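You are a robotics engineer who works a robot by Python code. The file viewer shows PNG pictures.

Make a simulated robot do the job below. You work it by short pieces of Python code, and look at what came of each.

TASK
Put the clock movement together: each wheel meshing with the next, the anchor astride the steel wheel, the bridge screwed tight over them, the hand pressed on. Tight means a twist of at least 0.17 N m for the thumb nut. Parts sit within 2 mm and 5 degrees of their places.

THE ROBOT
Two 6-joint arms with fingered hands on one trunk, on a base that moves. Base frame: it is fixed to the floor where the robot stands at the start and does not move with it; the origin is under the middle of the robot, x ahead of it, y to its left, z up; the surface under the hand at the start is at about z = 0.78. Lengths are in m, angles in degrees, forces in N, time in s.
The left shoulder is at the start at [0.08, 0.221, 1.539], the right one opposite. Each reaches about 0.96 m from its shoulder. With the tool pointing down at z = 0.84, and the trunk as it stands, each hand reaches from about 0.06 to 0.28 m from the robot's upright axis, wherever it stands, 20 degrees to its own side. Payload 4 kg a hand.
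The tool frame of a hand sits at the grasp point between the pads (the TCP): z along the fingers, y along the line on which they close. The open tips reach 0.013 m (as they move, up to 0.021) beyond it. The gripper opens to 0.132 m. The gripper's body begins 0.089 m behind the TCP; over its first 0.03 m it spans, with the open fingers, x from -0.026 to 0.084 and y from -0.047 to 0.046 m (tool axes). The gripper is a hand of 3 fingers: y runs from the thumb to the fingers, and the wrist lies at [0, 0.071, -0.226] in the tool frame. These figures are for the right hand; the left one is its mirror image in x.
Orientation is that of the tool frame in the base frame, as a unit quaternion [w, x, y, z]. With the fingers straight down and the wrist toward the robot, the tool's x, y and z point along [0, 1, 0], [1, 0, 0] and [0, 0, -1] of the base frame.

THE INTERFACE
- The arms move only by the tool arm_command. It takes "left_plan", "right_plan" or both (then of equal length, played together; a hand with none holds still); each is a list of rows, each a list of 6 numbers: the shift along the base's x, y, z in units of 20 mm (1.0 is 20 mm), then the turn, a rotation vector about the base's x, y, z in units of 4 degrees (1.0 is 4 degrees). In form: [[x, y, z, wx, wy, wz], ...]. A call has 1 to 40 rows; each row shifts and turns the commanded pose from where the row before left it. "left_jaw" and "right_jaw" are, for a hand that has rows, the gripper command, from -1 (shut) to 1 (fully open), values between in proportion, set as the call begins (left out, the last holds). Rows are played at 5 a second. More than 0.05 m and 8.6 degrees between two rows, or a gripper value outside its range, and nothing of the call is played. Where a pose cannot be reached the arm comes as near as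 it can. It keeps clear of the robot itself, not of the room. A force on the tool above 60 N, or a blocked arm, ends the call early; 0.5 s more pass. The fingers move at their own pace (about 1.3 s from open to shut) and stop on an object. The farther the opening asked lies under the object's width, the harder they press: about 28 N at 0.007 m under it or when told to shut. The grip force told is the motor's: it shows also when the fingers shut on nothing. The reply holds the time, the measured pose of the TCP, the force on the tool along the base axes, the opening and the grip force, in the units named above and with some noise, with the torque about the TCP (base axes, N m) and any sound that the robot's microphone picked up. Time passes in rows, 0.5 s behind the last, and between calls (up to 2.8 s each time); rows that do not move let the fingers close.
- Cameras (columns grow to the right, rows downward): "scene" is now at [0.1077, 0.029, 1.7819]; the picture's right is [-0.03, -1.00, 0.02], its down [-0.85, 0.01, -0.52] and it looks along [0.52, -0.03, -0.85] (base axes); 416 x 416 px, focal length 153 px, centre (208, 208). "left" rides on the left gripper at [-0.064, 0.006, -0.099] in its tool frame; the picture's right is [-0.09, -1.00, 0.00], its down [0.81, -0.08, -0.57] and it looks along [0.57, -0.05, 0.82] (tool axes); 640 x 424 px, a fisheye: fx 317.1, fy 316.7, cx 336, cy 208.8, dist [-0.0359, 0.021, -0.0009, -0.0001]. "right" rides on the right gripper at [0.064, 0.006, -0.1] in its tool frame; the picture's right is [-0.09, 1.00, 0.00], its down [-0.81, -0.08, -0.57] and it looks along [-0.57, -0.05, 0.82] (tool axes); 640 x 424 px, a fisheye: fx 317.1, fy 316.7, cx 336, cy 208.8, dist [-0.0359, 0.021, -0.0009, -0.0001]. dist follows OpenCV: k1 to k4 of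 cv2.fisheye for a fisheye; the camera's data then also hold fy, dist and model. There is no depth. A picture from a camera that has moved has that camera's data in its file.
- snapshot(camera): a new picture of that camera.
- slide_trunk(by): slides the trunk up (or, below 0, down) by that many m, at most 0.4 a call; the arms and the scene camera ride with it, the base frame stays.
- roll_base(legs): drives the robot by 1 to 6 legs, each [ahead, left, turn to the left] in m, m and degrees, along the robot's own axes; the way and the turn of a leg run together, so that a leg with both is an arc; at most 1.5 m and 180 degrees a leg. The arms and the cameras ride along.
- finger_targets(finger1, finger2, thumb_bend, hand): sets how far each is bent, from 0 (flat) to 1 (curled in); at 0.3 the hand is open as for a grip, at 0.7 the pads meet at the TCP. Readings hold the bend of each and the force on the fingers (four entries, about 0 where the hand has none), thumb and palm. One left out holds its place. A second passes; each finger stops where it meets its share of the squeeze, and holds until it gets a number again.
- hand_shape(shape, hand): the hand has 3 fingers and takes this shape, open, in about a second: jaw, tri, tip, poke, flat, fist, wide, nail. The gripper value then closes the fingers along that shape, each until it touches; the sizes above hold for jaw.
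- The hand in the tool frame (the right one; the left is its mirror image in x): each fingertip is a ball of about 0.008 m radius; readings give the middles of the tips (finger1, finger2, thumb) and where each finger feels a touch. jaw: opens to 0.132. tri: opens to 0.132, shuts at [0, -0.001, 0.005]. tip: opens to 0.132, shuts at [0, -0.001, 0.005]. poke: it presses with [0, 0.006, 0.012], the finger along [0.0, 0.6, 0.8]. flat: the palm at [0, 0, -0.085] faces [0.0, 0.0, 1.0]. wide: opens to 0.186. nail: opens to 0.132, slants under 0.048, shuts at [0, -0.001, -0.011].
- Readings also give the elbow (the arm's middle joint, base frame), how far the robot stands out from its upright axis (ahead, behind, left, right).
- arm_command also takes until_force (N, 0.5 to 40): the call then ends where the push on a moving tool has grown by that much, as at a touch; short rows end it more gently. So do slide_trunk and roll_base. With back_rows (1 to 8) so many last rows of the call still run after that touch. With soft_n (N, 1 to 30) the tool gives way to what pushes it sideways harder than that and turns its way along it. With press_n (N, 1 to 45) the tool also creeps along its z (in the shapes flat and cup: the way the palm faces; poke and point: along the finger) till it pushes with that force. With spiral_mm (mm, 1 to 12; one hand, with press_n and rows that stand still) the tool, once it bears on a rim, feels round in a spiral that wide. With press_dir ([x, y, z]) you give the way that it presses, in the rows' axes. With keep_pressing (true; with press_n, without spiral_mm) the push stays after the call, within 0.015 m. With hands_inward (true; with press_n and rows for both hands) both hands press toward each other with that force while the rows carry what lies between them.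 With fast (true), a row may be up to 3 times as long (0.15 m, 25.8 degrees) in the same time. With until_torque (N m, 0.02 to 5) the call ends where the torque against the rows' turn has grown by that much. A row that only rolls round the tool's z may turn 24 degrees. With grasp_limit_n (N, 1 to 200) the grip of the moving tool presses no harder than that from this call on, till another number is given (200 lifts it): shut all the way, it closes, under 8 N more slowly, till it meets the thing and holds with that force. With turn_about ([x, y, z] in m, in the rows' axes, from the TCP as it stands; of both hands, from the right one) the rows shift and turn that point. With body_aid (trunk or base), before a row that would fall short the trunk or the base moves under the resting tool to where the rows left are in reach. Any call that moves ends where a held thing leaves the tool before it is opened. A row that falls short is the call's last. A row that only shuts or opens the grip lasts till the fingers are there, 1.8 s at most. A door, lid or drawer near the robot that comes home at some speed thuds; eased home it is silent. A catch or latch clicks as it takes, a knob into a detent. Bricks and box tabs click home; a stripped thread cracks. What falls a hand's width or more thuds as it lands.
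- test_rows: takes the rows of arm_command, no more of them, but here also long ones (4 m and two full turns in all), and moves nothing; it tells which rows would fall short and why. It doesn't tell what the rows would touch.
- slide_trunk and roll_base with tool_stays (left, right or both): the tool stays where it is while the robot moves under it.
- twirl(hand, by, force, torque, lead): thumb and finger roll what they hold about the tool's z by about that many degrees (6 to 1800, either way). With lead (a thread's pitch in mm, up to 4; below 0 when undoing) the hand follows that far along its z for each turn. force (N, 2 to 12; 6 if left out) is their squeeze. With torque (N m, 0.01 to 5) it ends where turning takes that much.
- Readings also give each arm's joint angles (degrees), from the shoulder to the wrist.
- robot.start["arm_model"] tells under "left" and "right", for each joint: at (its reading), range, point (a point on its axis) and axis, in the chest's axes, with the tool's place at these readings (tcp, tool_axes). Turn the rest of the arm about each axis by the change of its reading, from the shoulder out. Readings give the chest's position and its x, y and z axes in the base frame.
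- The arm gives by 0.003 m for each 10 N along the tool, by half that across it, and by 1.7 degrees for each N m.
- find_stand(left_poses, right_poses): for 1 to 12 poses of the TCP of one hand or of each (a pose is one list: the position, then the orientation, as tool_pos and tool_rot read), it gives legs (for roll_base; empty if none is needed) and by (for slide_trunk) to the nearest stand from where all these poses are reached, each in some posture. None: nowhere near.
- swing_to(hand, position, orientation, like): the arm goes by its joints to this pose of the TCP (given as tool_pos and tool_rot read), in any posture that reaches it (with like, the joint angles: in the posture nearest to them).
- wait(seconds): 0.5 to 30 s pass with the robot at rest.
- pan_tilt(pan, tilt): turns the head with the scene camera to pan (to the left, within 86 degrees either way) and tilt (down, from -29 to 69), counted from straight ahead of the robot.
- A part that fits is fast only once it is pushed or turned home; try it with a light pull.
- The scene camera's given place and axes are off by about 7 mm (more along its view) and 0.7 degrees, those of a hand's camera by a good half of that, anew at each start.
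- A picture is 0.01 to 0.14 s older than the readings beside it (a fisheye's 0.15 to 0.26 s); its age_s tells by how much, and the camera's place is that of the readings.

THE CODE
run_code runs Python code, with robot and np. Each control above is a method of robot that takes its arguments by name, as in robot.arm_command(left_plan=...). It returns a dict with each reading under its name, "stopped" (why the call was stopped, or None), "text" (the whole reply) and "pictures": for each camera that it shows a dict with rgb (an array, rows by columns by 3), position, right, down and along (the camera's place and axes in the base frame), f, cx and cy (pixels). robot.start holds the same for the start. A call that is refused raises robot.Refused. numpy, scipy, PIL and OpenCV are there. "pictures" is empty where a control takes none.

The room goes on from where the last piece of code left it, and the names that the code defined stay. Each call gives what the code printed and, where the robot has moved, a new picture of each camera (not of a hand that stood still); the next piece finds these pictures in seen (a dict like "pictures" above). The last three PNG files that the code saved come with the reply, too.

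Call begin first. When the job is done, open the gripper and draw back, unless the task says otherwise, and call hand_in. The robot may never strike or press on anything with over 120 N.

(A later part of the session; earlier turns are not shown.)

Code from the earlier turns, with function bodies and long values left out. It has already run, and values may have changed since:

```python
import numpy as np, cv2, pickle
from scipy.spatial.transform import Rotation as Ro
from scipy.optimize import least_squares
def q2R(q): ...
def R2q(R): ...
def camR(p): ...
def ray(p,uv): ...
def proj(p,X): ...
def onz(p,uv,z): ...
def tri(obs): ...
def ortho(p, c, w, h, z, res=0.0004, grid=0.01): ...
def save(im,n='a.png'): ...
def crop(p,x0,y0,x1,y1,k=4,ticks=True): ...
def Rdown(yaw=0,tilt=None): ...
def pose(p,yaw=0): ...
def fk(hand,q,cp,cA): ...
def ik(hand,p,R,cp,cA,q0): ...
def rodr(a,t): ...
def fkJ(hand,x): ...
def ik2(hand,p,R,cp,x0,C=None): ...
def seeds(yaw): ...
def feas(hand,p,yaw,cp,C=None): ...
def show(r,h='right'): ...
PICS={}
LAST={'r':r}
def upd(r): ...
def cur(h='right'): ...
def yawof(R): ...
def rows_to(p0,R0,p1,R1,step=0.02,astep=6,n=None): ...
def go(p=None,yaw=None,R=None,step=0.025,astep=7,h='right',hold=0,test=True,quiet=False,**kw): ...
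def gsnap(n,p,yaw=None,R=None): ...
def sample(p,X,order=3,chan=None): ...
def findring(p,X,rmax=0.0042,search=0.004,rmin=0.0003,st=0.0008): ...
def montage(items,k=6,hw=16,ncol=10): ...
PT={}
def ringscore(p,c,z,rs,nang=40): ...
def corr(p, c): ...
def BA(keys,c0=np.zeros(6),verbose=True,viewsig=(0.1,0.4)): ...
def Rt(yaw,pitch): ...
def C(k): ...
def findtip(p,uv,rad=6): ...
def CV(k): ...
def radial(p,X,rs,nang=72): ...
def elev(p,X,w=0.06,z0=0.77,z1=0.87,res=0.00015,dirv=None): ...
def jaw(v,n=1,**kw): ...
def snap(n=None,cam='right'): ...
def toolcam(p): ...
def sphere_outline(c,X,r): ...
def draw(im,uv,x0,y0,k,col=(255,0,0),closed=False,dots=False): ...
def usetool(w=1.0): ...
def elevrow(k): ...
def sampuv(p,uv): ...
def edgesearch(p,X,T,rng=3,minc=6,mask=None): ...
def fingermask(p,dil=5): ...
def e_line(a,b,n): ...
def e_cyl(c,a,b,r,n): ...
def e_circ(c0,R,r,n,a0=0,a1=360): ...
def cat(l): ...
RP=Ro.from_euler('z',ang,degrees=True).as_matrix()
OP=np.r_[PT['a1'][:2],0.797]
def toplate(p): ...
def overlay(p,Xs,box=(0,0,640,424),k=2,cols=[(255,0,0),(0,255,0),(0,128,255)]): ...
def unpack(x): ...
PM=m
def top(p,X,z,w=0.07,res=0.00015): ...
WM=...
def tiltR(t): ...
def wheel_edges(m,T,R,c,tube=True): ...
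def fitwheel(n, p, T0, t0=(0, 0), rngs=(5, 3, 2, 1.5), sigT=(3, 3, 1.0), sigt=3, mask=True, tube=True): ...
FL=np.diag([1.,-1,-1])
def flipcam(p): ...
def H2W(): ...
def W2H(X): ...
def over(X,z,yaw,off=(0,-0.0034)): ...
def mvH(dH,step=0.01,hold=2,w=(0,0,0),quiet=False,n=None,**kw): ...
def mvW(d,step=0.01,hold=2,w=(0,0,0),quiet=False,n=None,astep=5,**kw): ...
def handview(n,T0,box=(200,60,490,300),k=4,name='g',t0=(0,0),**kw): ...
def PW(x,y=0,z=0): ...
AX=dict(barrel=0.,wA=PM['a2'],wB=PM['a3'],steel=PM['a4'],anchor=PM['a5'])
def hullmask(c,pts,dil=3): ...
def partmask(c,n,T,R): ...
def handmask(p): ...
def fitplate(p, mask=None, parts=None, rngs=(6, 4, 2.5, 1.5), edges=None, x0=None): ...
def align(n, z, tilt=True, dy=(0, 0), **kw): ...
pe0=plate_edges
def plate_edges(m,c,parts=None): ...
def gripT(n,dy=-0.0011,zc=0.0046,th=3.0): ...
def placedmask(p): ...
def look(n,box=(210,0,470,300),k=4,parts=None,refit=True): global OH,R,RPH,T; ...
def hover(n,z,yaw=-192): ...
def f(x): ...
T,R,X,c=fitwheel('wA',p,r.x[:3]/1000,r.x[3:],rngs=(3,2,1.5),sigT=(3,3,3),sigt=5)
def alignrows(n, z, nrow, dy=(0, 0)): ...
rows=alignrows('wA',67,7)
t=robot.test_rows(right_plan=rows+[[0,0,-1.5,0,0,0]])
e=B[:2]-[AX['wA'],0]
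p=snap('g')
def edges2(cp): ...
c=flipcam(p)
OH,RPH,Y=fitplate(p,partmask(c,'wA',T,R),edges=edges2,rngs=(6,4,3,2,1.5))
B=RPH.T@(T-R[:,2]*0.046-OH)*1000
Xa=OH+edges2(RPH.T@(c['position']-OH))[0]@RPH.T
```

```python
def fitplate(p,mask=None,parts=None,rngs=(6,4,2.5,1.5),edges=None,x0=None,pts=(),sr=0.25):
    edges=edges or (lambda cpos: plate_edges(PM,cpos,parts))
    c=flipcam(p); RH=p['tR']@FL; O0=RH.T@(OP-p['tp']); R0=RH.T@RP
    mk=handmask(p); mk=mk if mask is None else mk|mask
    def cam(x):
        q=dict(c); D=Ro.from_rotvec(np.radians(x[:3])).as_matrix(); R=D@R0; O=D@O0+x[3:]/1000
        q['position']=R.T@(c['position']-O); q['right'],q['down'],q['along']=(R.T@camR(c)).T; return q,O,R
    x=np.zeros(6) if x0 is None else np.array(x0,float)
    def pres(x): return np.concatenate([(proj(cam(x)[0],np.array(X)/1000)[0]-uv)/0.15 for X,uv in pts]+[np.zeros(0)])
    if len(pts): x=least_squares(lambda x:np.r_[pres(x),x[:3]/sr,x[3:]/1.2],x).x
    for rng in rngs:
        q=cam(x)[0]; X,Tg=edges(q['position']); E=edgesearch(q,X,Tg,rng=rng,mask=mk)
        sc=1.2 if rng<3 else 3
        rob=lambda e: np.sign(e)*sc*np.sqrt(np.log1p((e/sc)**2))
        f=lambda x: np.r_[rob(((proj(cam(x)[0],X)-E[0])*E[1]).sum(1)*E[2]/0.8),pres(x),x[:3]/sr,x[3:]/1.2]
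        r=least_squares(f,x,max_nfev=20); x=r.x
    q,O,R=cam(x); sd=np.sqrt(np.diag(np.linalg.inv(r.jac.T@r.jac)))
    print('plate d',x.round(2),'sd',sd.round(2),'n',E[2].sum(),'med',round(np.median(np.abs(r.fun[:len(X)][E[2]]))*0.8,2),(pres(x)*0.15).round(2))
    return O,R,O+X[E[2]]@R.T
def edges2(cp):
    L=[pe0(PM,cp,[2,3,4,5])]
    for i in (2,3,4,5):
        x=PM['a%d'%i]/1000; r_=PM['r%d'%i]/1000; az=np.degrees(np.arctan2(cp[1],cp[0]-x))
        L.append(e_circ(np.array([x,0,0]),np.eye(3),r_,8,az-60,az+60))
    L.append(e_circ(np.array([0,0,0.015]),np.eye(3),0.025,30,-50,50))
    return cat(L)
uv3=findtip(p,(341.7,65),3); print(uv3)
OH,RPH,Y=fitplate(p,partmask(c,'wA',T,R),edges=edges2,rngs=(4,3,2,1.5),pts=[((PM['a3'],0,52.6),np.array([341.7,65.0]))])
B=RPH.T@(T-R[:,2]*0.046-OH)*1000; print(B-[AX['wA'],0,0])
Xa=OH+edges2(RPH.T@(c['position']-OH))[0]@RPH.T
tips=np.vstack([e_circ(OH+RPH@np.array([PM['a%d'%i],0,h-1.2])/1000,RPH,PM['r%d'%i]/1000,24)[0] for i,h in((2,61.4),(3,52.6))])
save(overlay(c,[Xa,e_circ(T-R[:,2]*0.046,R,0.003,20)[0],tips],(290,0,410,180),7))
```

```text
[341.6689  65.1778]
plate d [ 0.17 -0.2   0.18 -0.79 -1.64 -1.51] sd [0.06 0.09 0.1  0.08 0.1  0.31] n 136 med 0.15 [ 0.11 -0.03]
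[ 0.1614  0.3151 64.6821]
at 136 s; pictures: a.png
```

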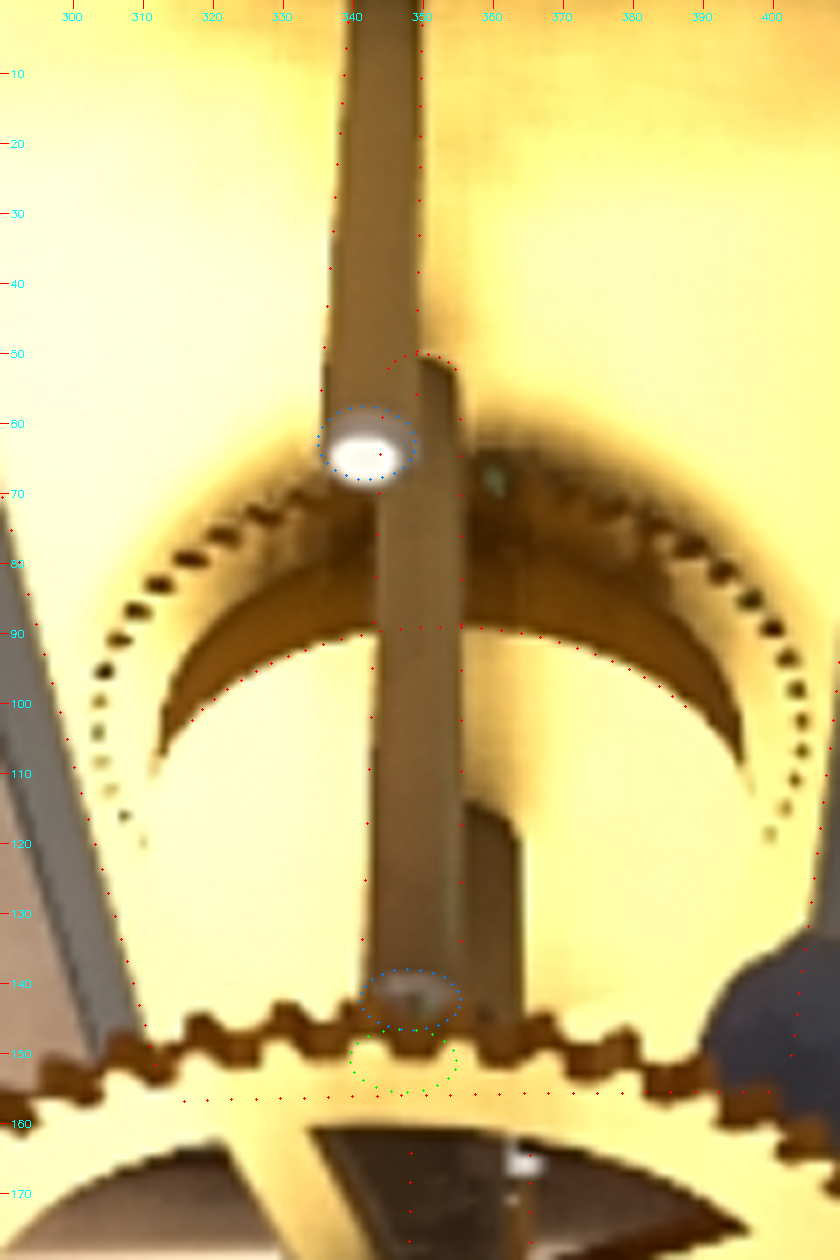

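```python
rows=[list(map(float,np.r_[RP@np.array(d)/20,0,0,0])) for d in [(-0.15,-0.3,-1.2)]+[(0,0,-1.15)]*6]
r=upd(robot.arm_command(right_plan=rows,until_force=2.5)); show(r); print(r['right_finger forces'])
def look2(n,tipi=(3,),box=(210,0,470,300),k=4,edges=None,rngs=(3,2,1.5)):
    global T,R,OH,RPH,p,c
    p=snap('g'); tl=np.degrees(Ro.from_matrix(R).as_rotvec()[:2])
    T,R,X,c=fitwheel(n,p,T,tl,rngs=rngs,sigt=3,sigT=(3,3,3)); RH=p['tR']@FL; pts=[]
    for i in tipi:
        Q=(PM.get('a%d'%i,0),0,61.4 if i==2 else 52.6); uv=proj(c,RH.T@(PW(*Q)-p['tp']))[0]
        if 8<uv[1]<410: pts.append((Q,findtip(p,uv,8)))
    OH,RPH,Y=fitplate(p,partmask(c,n,T,R),edges=edges or edges2,rngs=(4,3,2,1.5),pts=pts)
    B=RPH.T@(T-R[:,2]*0.046-OH)*1000; ax=RPH.T@R[:,2]
    print('bottom in plate frame',(B-[AX[n],0,0]).round(2),'lean deg',np.degrees(ax[:2]).round(2))
    save(overlay(c,[X,Y,np.array([uv for _,uv in pts]).reshape(-1,2)],box,k)); return B,ax
B,ax=look2('wA')
```

```text
t 138.2 stop: None pos [0.5177, -0.122, 0.8716] F [1.1, 0.0, 0.0] M [-0.03, 0.02, -0.02] gap 0.0433 gf 8.4 q [50.1, 8.5, 0.0, 95.8, 50.5, -88.4, 146.7]
  >> right joints allow a turn about the tool's z of: [20.0, -50.0]
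[0.3, 5.1, 0.0, 0.0, 6.1, 0.0]
wA top [-14.26   0.42  23.61] tilt [ -5.78 -31.61] bottom [  9.81  -3.98 -15.34] n 128 med 0.21
plate d [-0.15 -0.05  0.13 -0.69  0.48 -1.47] sd [0.06 0.09 0.1  0.08 0.09 0.28] n 134 med 0.17 [ 0.12 -0.02]
bottom in plate frame [ 1.16 -0.54 57.06] lean deg [-2.84  0.39]
at 138 s; pictures: scene, right, a.png
```

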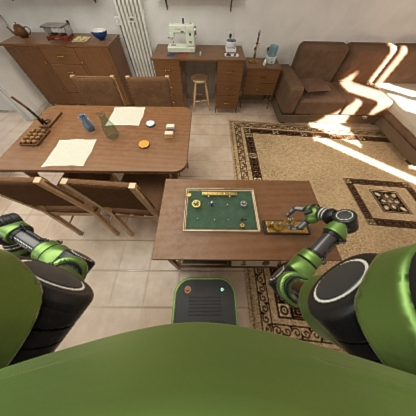

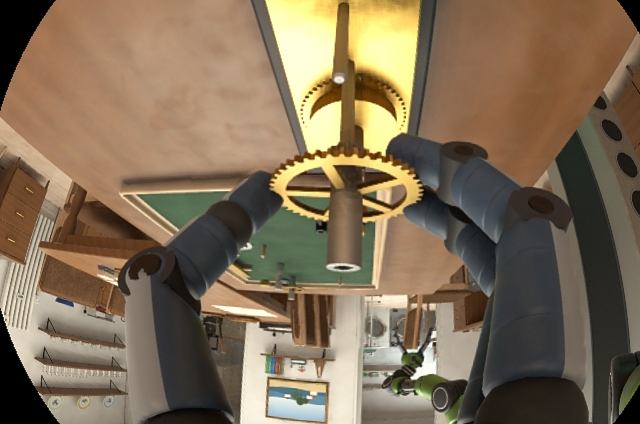

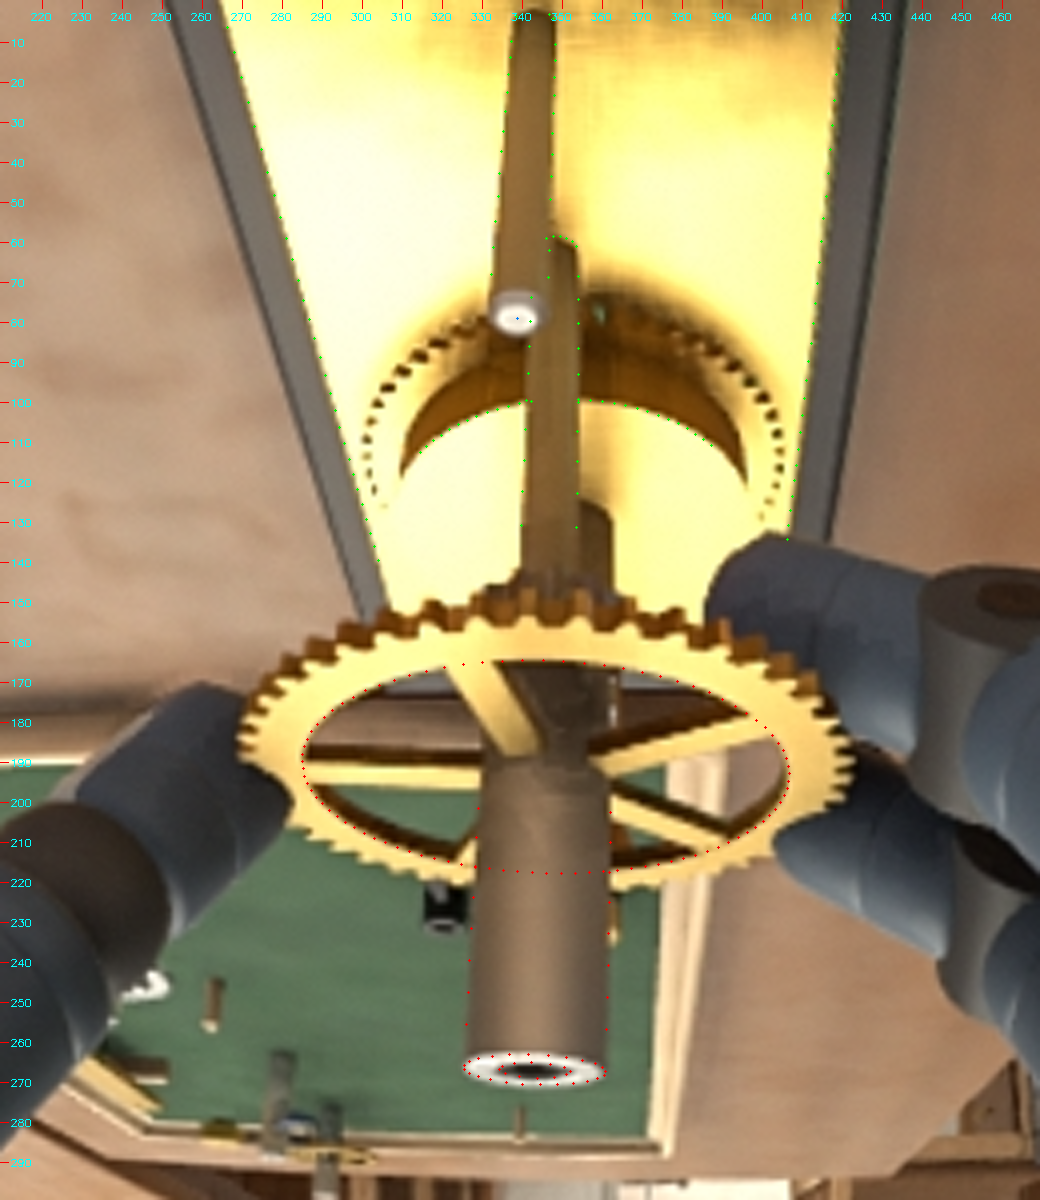

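```python
def mvP(ds,hold=0,**kw):
    rows=[list(map(float,np.r_[RP@np.array(d[:3])/20,0,0,(d[3]/4 if len(d)>3 else 0)])) for d in ds]+[[0]*6]*hold
    r=upd(robot.arm_command(right_plan=rows,**kw)); show(r); print(r['right_finger forces']); return r
r=mvP([(0.5,0.3,-1)]+[(0,0,-2)]*6,until_force=3)
B,ax=look2('wA')
if r['stopped'] is None:
    r=mvP([(0,0,-3)]*6,until_force=3)
    B,ax=look2('wA')
```

```text
t 140.1 stop: None pos [0.5171, -0.1238, 0.859] F [0.8, -0.6, 0.6] M [-0.01, -0.06, -0.01] gap 0.0433 gf 7.7 q [50.2, 8.4, 0.0, 93.7, 50.6, -87.0, 145.0]
  >> right joints allow a turn about the tool's z of: [20.0, -50.0]
[0.6, 5.5, 0.1, 0.0, 6.0, 0.1]
wA top [-13.63   0.49  23.79] tilt [ -5.98 -29.72] bottom [  9.14  -4.1  -15.92] n 122 med 0.26
plate d [-0.24  0.09  0.03 -0.17  0.49 -0.32] sd [0.06 0.07 0.09 0.08 0.07 0.23] n 131 med 0.14 [0.16 0.01]
bottom in plate frame [ 1.22 -0.71 43.49] lean deg [-1.1   0.46]
t 141.9 stop: None pos [0.5175, -0.1229, 0.8406] F [0.5, -1.7, 0.5] M [0.0, 0.03, 0.04] gap 0.0433 gf 8.1 q [50.1, 8.1, 0.0, 91.2, 50.7, -85.2, 142.8]
  >> right joints allow a turn about the tool's z of: [20.0, -60.0]
[0.6, 5.1, 0.1, 0.0, 6.3, 0.0]
wA top [-13.15   0.45  24.26] tilt [ -5.88 -29.44] bottom [  9.42  -4.06 -15.56] n 119 med 0.25
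plate d [-0.17  0.14  0.   -0.36  0.53 -0.65] sd [0.05 0.11 0.07 0.1  0.05 0.21] n 103 med 0.22 [0.02 0.01]
bottom in plate frame [ 1.01 -0.57 25.48] lean deg [-0.87  0.4 ]
at 142 s; pictures: scene, right, a.png
```

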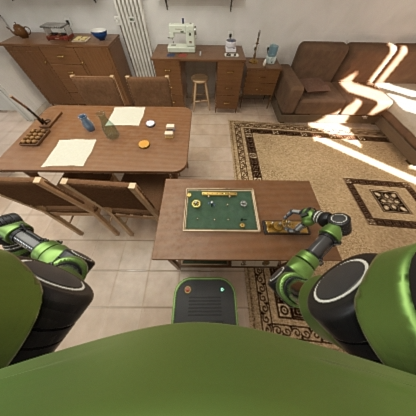

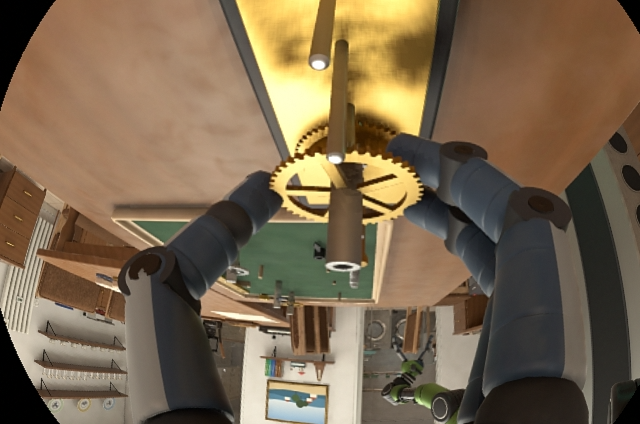

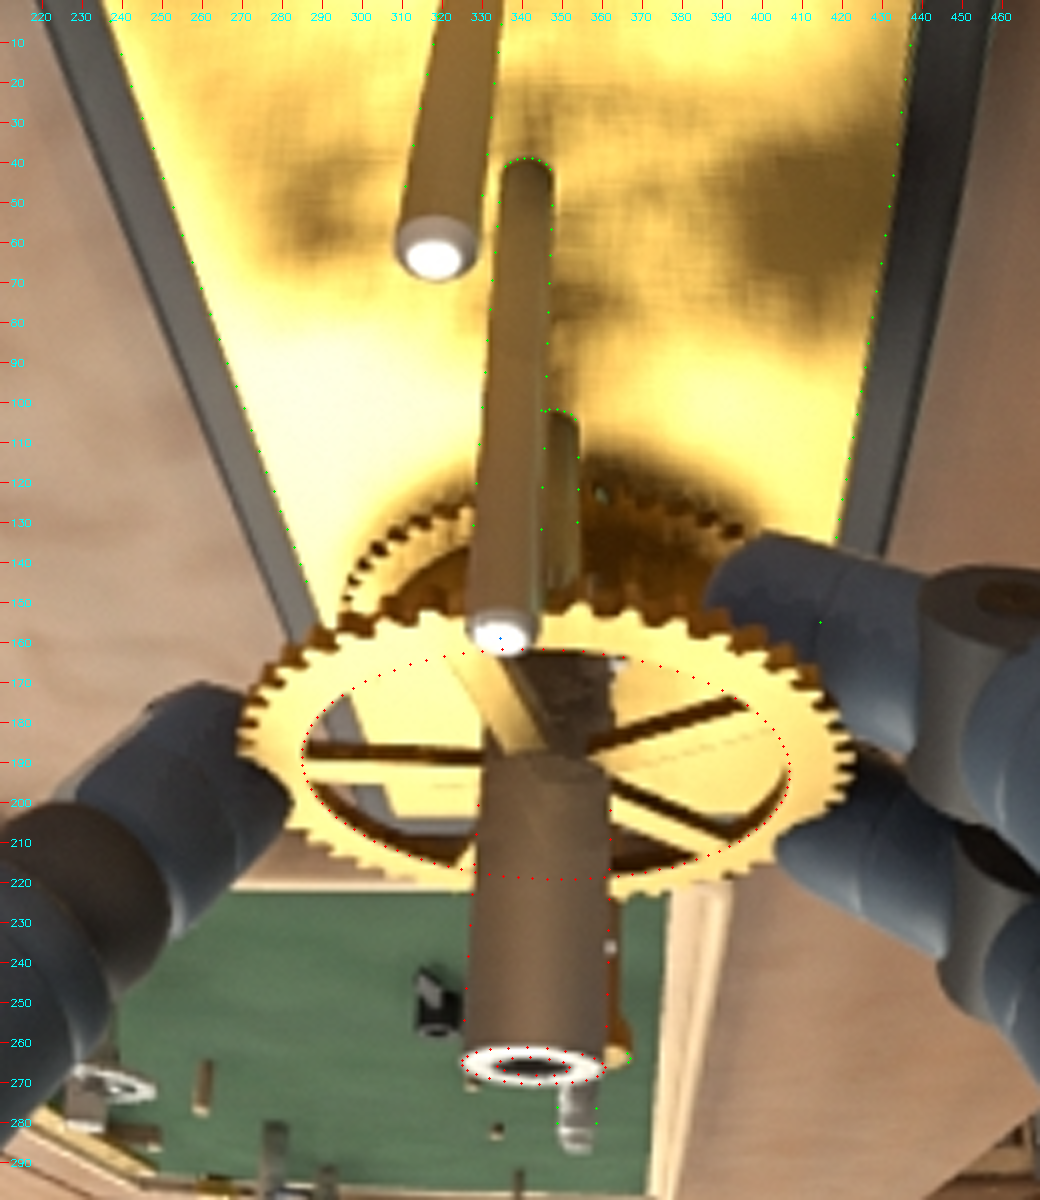

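```python
r=jaw(0.1,n=4); show(r)
p=snap('g'); save(crop(p,210,0,470,300,4),'b.png')
mvW([0,0,0.035],step=0.012,hold=0)
go(PW(AX['wA']+5,0,68),-192,hold=2)
T=W2H(PW(AX['wA'],0,48)); R=np.eye(3)
B,ax=look2('wA',rngs=(6,4,2,1.5))
```

```text
t 143.8 stop: None pos [0.5173, -0.1233, 0.8404] F [0.6, 0.1, 0.4] M [-0.01, -0.01, 0.01] gap 0.0716 gf 0.1 q [50.2, 8.2, 0.0, 91.1, 50.7, -85.2, 142.8]
  >> right joints allow a turn about the tool's z of: [20.0, -60.0]
t 144.9 stop: None pos [0.5164, -0.1226, 0.8766] F [-0.4, 0.2, -0.5] M [-0.01, -0.03, -0.01] gap 0.0716 gf 0.1 q [50.2, 8.7, 0.0, 96.3, 50.4, -88.8, 147.1]
  >> right joints allow a turn about the tool's z of: [20.0, -50.0]
t 146.4 stop: None pos [0.5144, -0.1288, 0.8648] F [0.9, 1.1, -0.8] M [0.02, -0.03, 0.0] gap 0.0716 gf 0.0 q [37.9, 0.8, 0.0, 109.7, 23.5, -78.0, 144.0]
  >> right joints allow a turn about the tool's z of: [20.0, -60.0]
wA top [ -5.24  -0.4  -20.6 ] tilt [ 0.08 -1.08] bottom [ -4.37  -0.33 -66.59] n 127 med 0.2
plate d [-0.1  -0.59  0.13  0.72  0.05  0.42] sd [0.07 0.07 0.04 0.06 0.06 0.16] n 201 med 0.19 [ 0.07 -0.13]
bottom in plate frame [0.57 0.25 0.83] lean deg [-0.74 -0.13]
at 146 s; pictures: scene, right, b.png, a.png
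```

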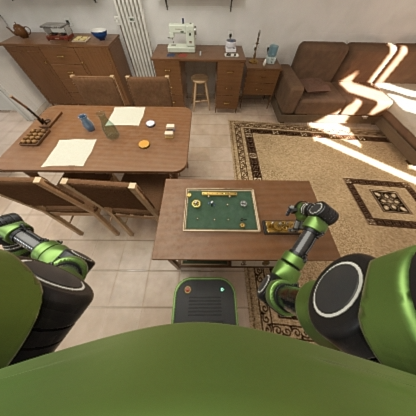

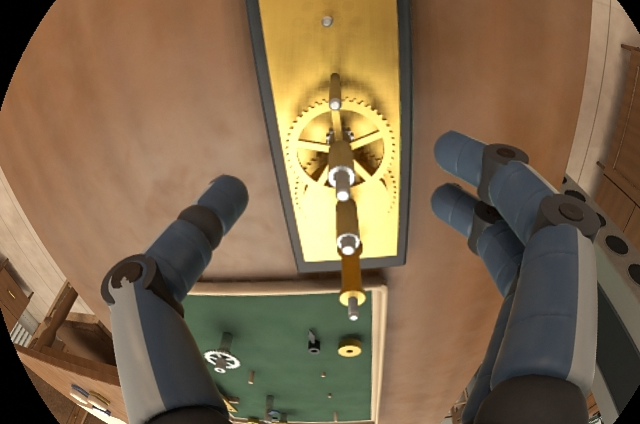

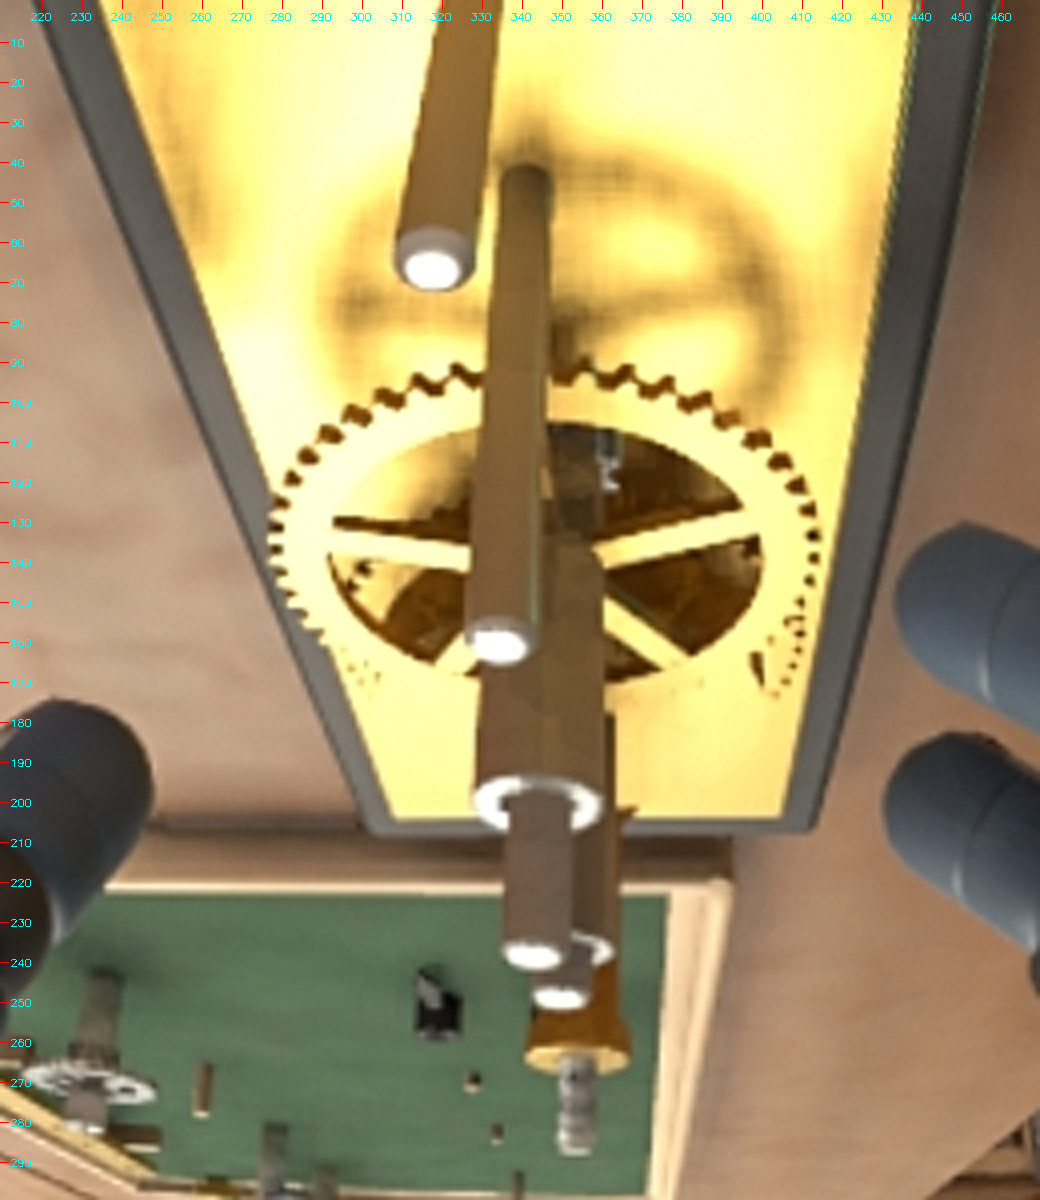

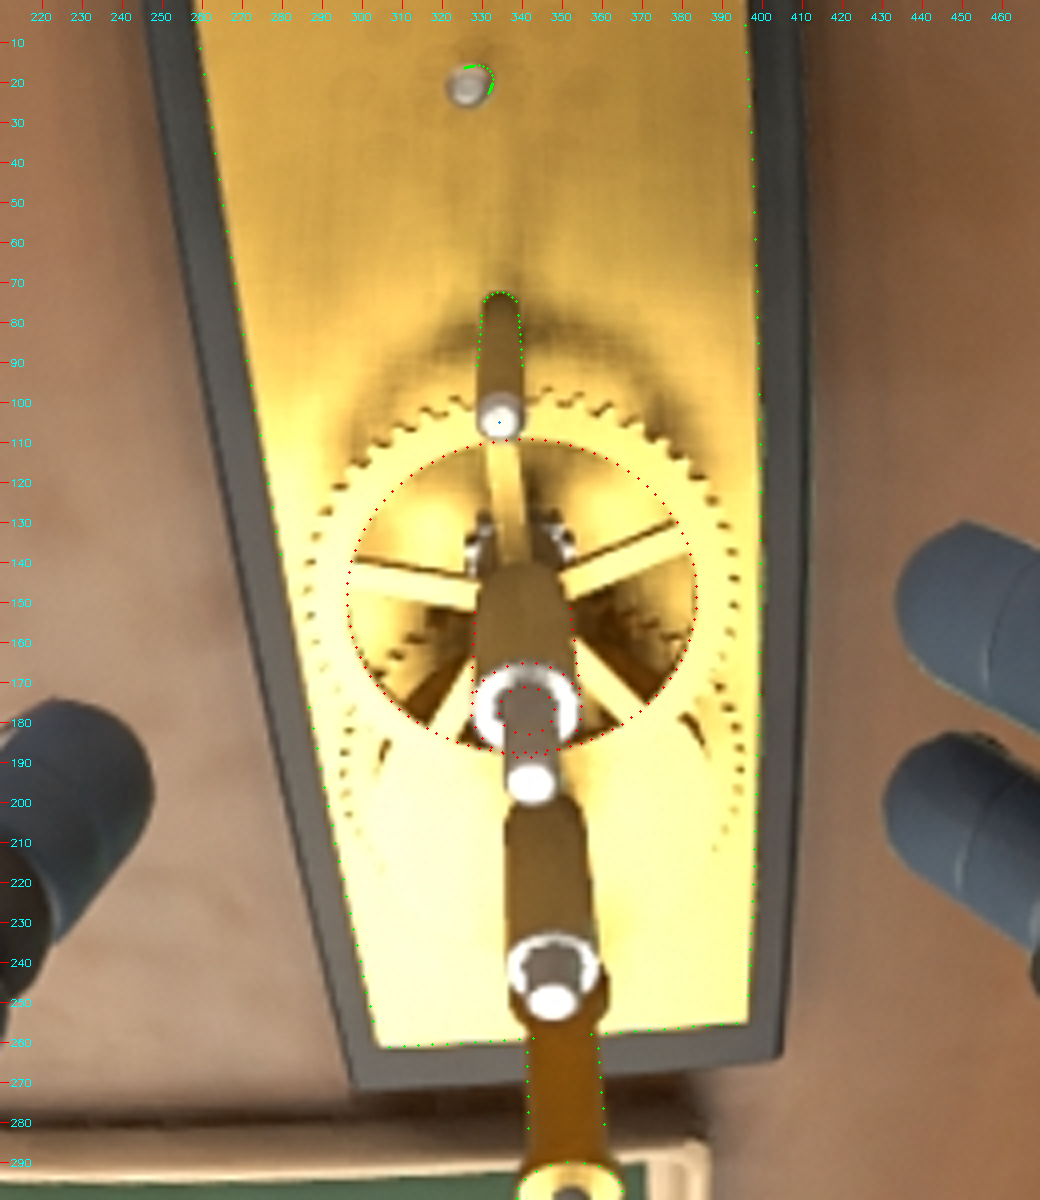

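```python
PLACED=['barrel','wA']
PICS['seatA']=p
go(PW(AX['wA']-10,-20,85),R=Rt(-150,25),hold=2)
p=snap('side'); c=flipcam(p)
OH,RPH,Y=fitplate(p,placedmask(p),edges=lambda cp: pe0(PM,cp,[3,4,5]))
def pcam(c):
    q=dict(c); q['position']=RPH.T@(c['position']-OH); q['right'],q['down'],q['along']=(RPH.T@camR(c)).T; return q
q=pcam(c)
def sideview(q,xs,z0=-0.005,z1=0.07,w=0.03,res=0.00012):
    return np.hstack([elev(q,np.array([x/1000,0,0]),w=w,z0=z0,z1=z1,res=res) for x in xs])
save(sideview(q,[0,PM['a2']],w=0.06),'b.png'); save(overlay(c,[Y]))
```

```text
t 148.6 stop: None pos [0.4995, -0.1079, 0.8799] F [0.3, 0.4, 1.1] M [-0.02, 0.0, 0.0] gap 0.0721 gf 0.1 q [43.0, 17.7, 0.0, 87.1, 48.2, -115.3, 122.3]
  >> right joints allow a turn about the tool's z of: [60.0, 0.0]
plate d [ 0.24  0.13  0.01 -0.18 -0.32 -0.44] sd [0.16 0.19 0.08 0.3  0.21 0.38] n 73 med 0.17 []
at 149 s; pictures: scene, right, b.png, a.png
```

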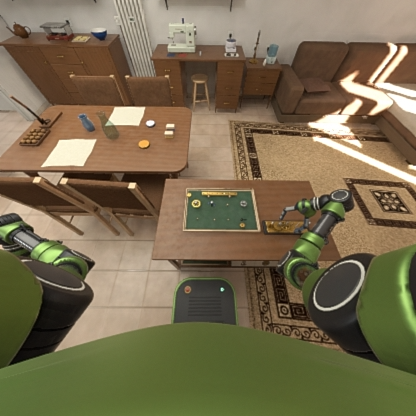

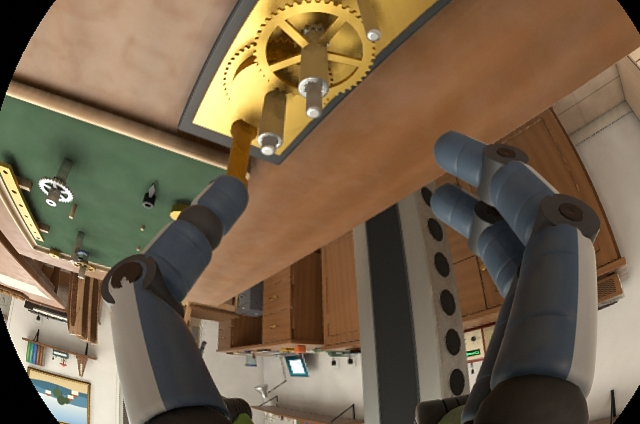

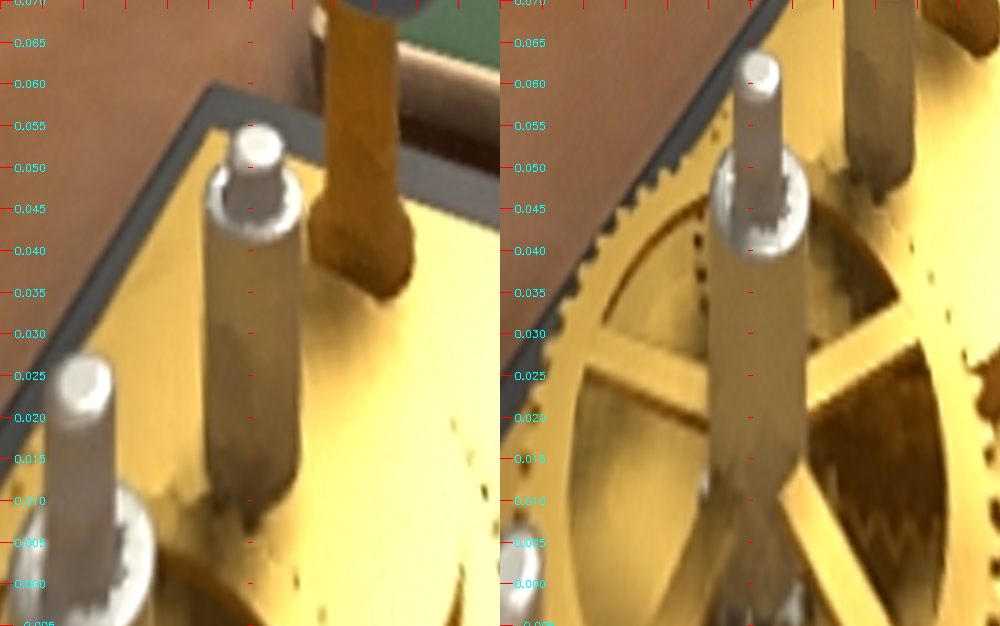

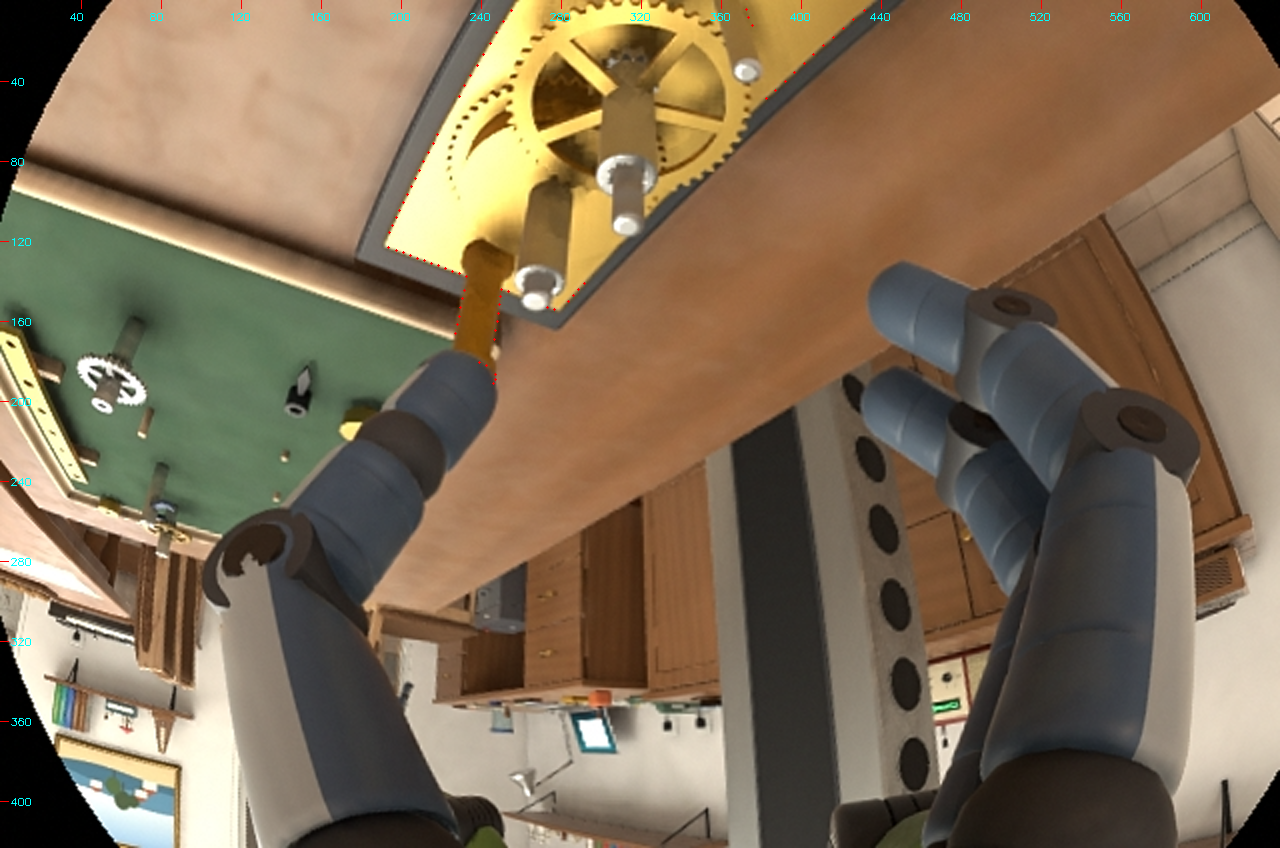

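```python
go([0.54,-0.03,0.905],-170)
r=jaw(-0.02,n=1)
go([0.68,0.22,0.90],-150)
Rg=Rdown(-135)@FL@Ro.from_euler('x',-1.2,degrees=True).as_matrix()@FL
go(over(PT['wB'],0.855,-135,(0,-0.0011)),R=Rg,hold=2)
p=snap('g'); T,R,X,c=fitwheel('wB',p,W2H(PT['wB']))
def gripT(n,R,dy=-0.0012,zc=0.0045,th=3.0): return np.array([0,dy,-zc])+R[:,2]*(WM[n]['dz']+th/2)/1000
G=gripT('wB',R)
mvH(T-G+[0,0,0.010],step=0.012)
T,R=handview('wB',G-[0,0,0.010])
mvH(T-G+[0,0,0.003],step=0.006)
T,R=handview('wB',G-[0,0,0.003]); print(G,LAST['r']['right_fingertips'])
```

```text
t 150.0 stop: None pos [0.5386, -0.0307, 0.9078] F [0.2, 0.5, -0.4] M [-0.04, -0.01, -0.01] gap 0.0721 gf 0.1 q [27.3, -2.0, 0.0, 120.3, 29.0, -89.5, 138.1]
  >> right joints allow a turn about the tool's z of: [30.0, -40.0]
t 154.1 stop: None pos [0.679, 0.2222, 0.8999] F [-0.4, 0.8, 0.5] M [0.0, -0.01, -0.01] gap 0.0635 gf 0.0 q [-13.3, 8.3, 0.0, 107.0, 18.2, -79.3, 154.5]
  >> right joints allow a turn about the tool's z of: [10.0, -70.0]
t 156.0 stop: None pos [0.7585, 0.3364, 0.8536] F [0.2, -0.9, 0.0] M [0.01, 0.03, -0.01] gap 0.0635 gf 0.1 q [-24.4, 22.8, 0.0, 79.1, 21.3, -68.8, 145.5]
  >> right joints allow a turn about the tool's z of: [20.0, -140.0]
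wB top [ -1.08   0.25 -23.1 ] tilt [ 1.27 -0.02] bottom [ -1.06   1.27 -69.09] n 137 med 0.13
t 157.8 stop: None pos [0.7594, 0.3395, 0.8256] F [0.2, -0.7, 0.7] M [0.02, -0.01, 0.02] gap 0.0635 gf 0.1 q [-24.6, 22.7, 0.0, 74.4, 22.0, -64.3, 143.8]
  >> right joints allow a turn about the tool's z of: [20.0, -110.0]
wB top [-0.5  -2.33  6.42] tilt [ 0.86 -0.18] bottom [ -0.35  -1.63 -39.58] n 135 med 0.18
t 158.6 stop: None pos [0.7588, 0.3384, 0.8189] F [-0.6, 0.0, -0.1] M [-0.02, 0.0, 0.01] gap 0.0635 gf 0.0 q [-24.6, 22.5, 0.0, 73.5, 22.2, -63.3, 143.3]
  >> right joints allow a turn about the tool's z of: [20.0, -100.0]
wB top [ 0.44 -1.41 12.44] tilt [ 0.97 -0.19] bottom [  0.59  -0.63 -33.55] n 132 med 0.11
[-0.     -0.0017  0.0164] [[0.0118, 0.0383, 0.0058], [-0.0125, 0.0406, 0.0048], [-0.0007, -0.0411, 0.004]]
at 159 s; pictures: scene, right, a.png
```

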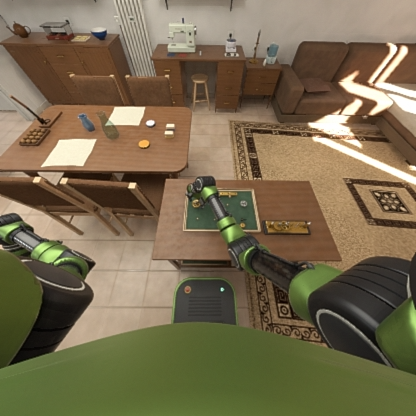

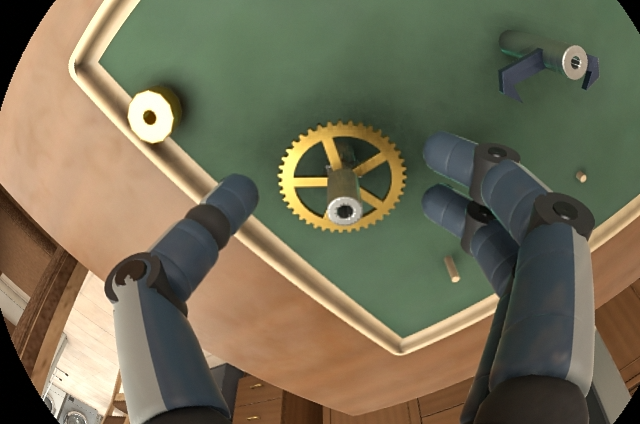

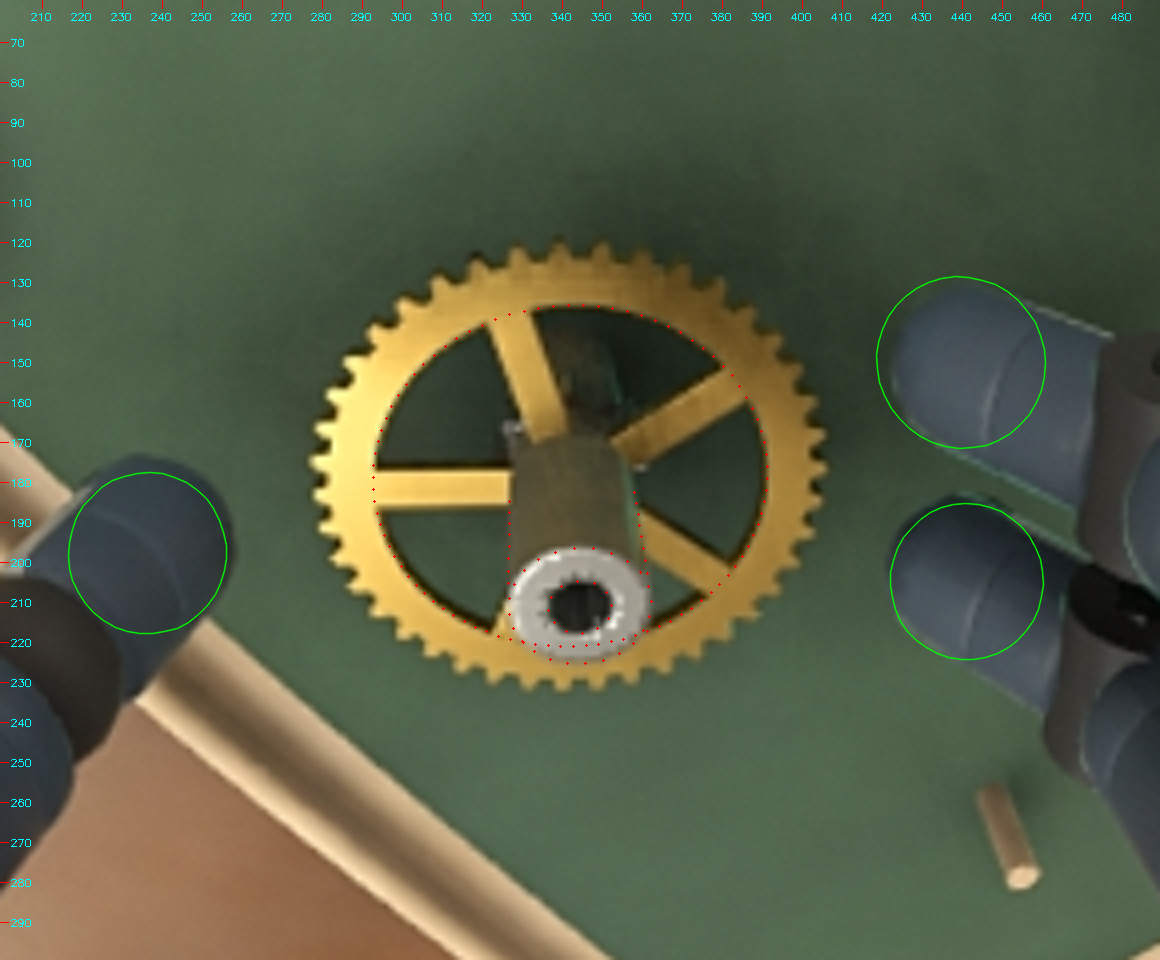

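```python
def settle(n,G,tol=(0.7,0.7,0.35),tries=4):
    global T,R
    for i in range(tries):
        e=T-G
        if (np.abs(e)*1000<tol).all(): return True
        mvH(e*(0.9 if i else 1),step=0.004,quiet=True); T,R=handview(n,G,t0=np.degrees(Ro.from_matrix(R).as_rotvec()[:2]))
    return (np.abs(T-G)*1000<tol).all()
G=gripT('wB',R,zc=0.0046)
ok=settle('wB',G); print(ok)
if ok:
    r=jaw(-1,n=2,grasp_limit_n=5); show(r); print(r['right_fingertips'],r['right_finger forces'])
    T,R=handview('wB',T,t0=(1,0))
    def tipsinwheel(n): 
        Cw=T-R[:,2]*(WM[n]['dz']+1.5)/1000; print('tips in wheel frame',[(R.T@(FL@np.array(Y)-Cw)*1000).round(1) for Y in LAST['r']['right_fingertips']])
    tipsinwheel('wB')
```

```text
wB top [ 0.01 -1.39 16.31] tilt [ 0.88 -0.23] bottom [  0.19  -0.69 -29.69] n 134 med 0.17
True
t 161.1 stop: None pos [0.761, 0.3376, 0.8143] F [0.1, 0.6, 0.7] M [-0.01, -0.01, -0.02] gap 0.0414 gf 5.0 q [-24.5, 22.6, 0.0, 72.8, 22.3, -62.7, 143.0]
  >> right joints allow a turn about the tool's z of: [20.0, -100.0]
[[0.0121, 0.0292, 0.0057], [-0.0122, 0.0282, 0.0051], [0.0004, -0.0276, 0.0048]] [1.9, 2.5, 0.0, 0.0, 4.2, 0.0]
wB top [-0.33 -2.39 16.9 ] tilt [ 1.93 -0.75] bottom [  0.27  -0.84 -29.07] n 129 med 0.17
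tips in wheel frame [array([ 12.1, -27.6,  -1. ]), array([-12.1, -26.5,  -0.1]), array([ 0.4, 29.2, -1.8])]
at 161 s; pictures: scene, right, a.png
```

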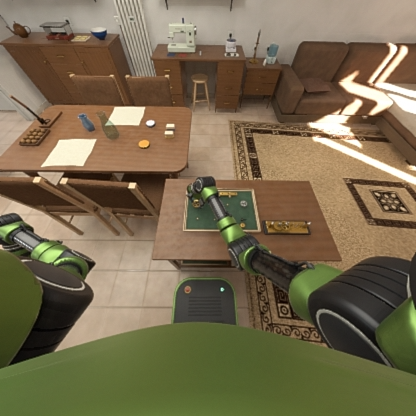

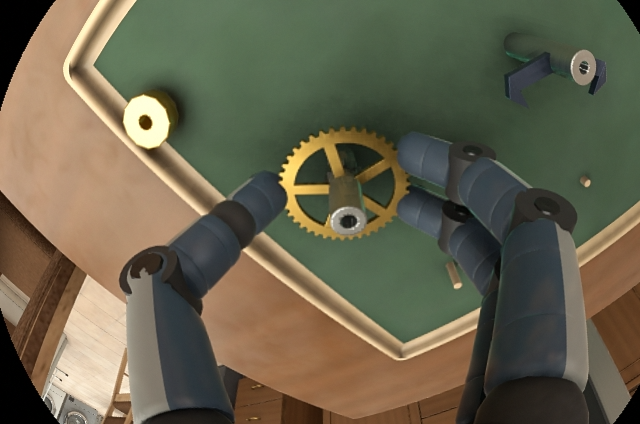

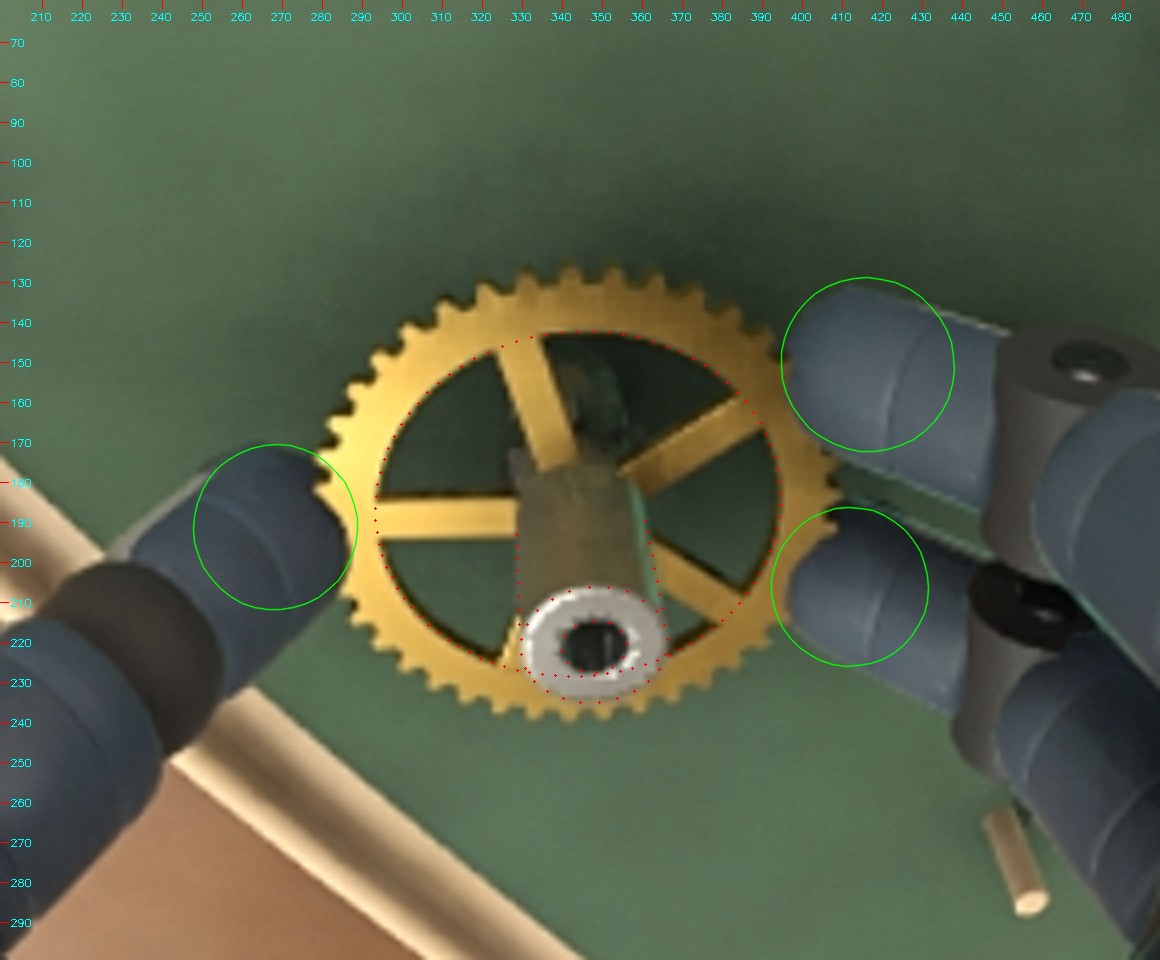

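```python
def tl(): return np.degrees(Ro.from_matrix(R).as_rotvec()[:2])
mvW([0,0,0.005],step=0.003,hold=1)
T,R=handview('wB',T,t0=tl())
for i in range(3):
    r=upd(robot.wait(seconds=3)); print(r['time'],r['right_finger forces'],r['right_finger_gap'])
    T,R=handview('wB',T,t0=tl()); tipsinwheel('wB')
```

```text
t 161.9 stop: None pos [0.7603, 0.338, 0.82] F [0.6, -0.3, -0.3] M [-0.03, -0.02, 0.0] gap 0.0414 gf 5.6 q [-24.5, 22.5, 0.0, 73.7, 22.2, -63.5, 143.4]
  >> right joints allow a turn about the tool's z of: [20.0, -100.0]
wB top [-0.33 -2.38 16.93] tilt [ 1.93 -0.79] bottom [  0.3   -0.83 -29.04] n 130 med 0.17
164.9 [2.0, 2.4, 0.0, 0.1, 4.3, 0.1] 0.0414
wB top [-0.32 -2.38 16.93] tilt [ 1.95 -0.76] bottom [  0.29  -0.82 -29.04] n 131 med 0.18
tips in wheel frame [array([ 12.1, -27.6,  -1. ]), array([-12.2, -26.5,  -0.1]), array([ 0.4, 29.2, -1.9])]
167.9 [2.0, 2.4, 0.0, 0.0, 4.2, 0.1] 0.0414
wB top [-0.31 -2.37 16.95] tilt [ 1.88 -0.72] bottom [  0.27  -0.86 -29.02] n 130 med 0.2
tips in wheel frame [array([ 12.1, -27.6,  -1. ]), array([-12.2, -26.5,  -0.2]), array([ 0.4, 29.2, -1.9])]
170.9 [2.0, 2.3, 0.1, 0.0, 4.3, 0.0] 0.0414
wB top [-0.31 -2.39 16.94] tilt [ 1.94 -0.72] bottom [  0.27  -0.83 -29.03] n 132 med 0.18
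tips in wheel frame [array([ 12.1, -27.6,  -1. ]), array([-12.2, -26.5,  -0.1]), array([ 0.4, 29.2, -1.9])]
at 171 s; pictures: scene, right, a.png
```

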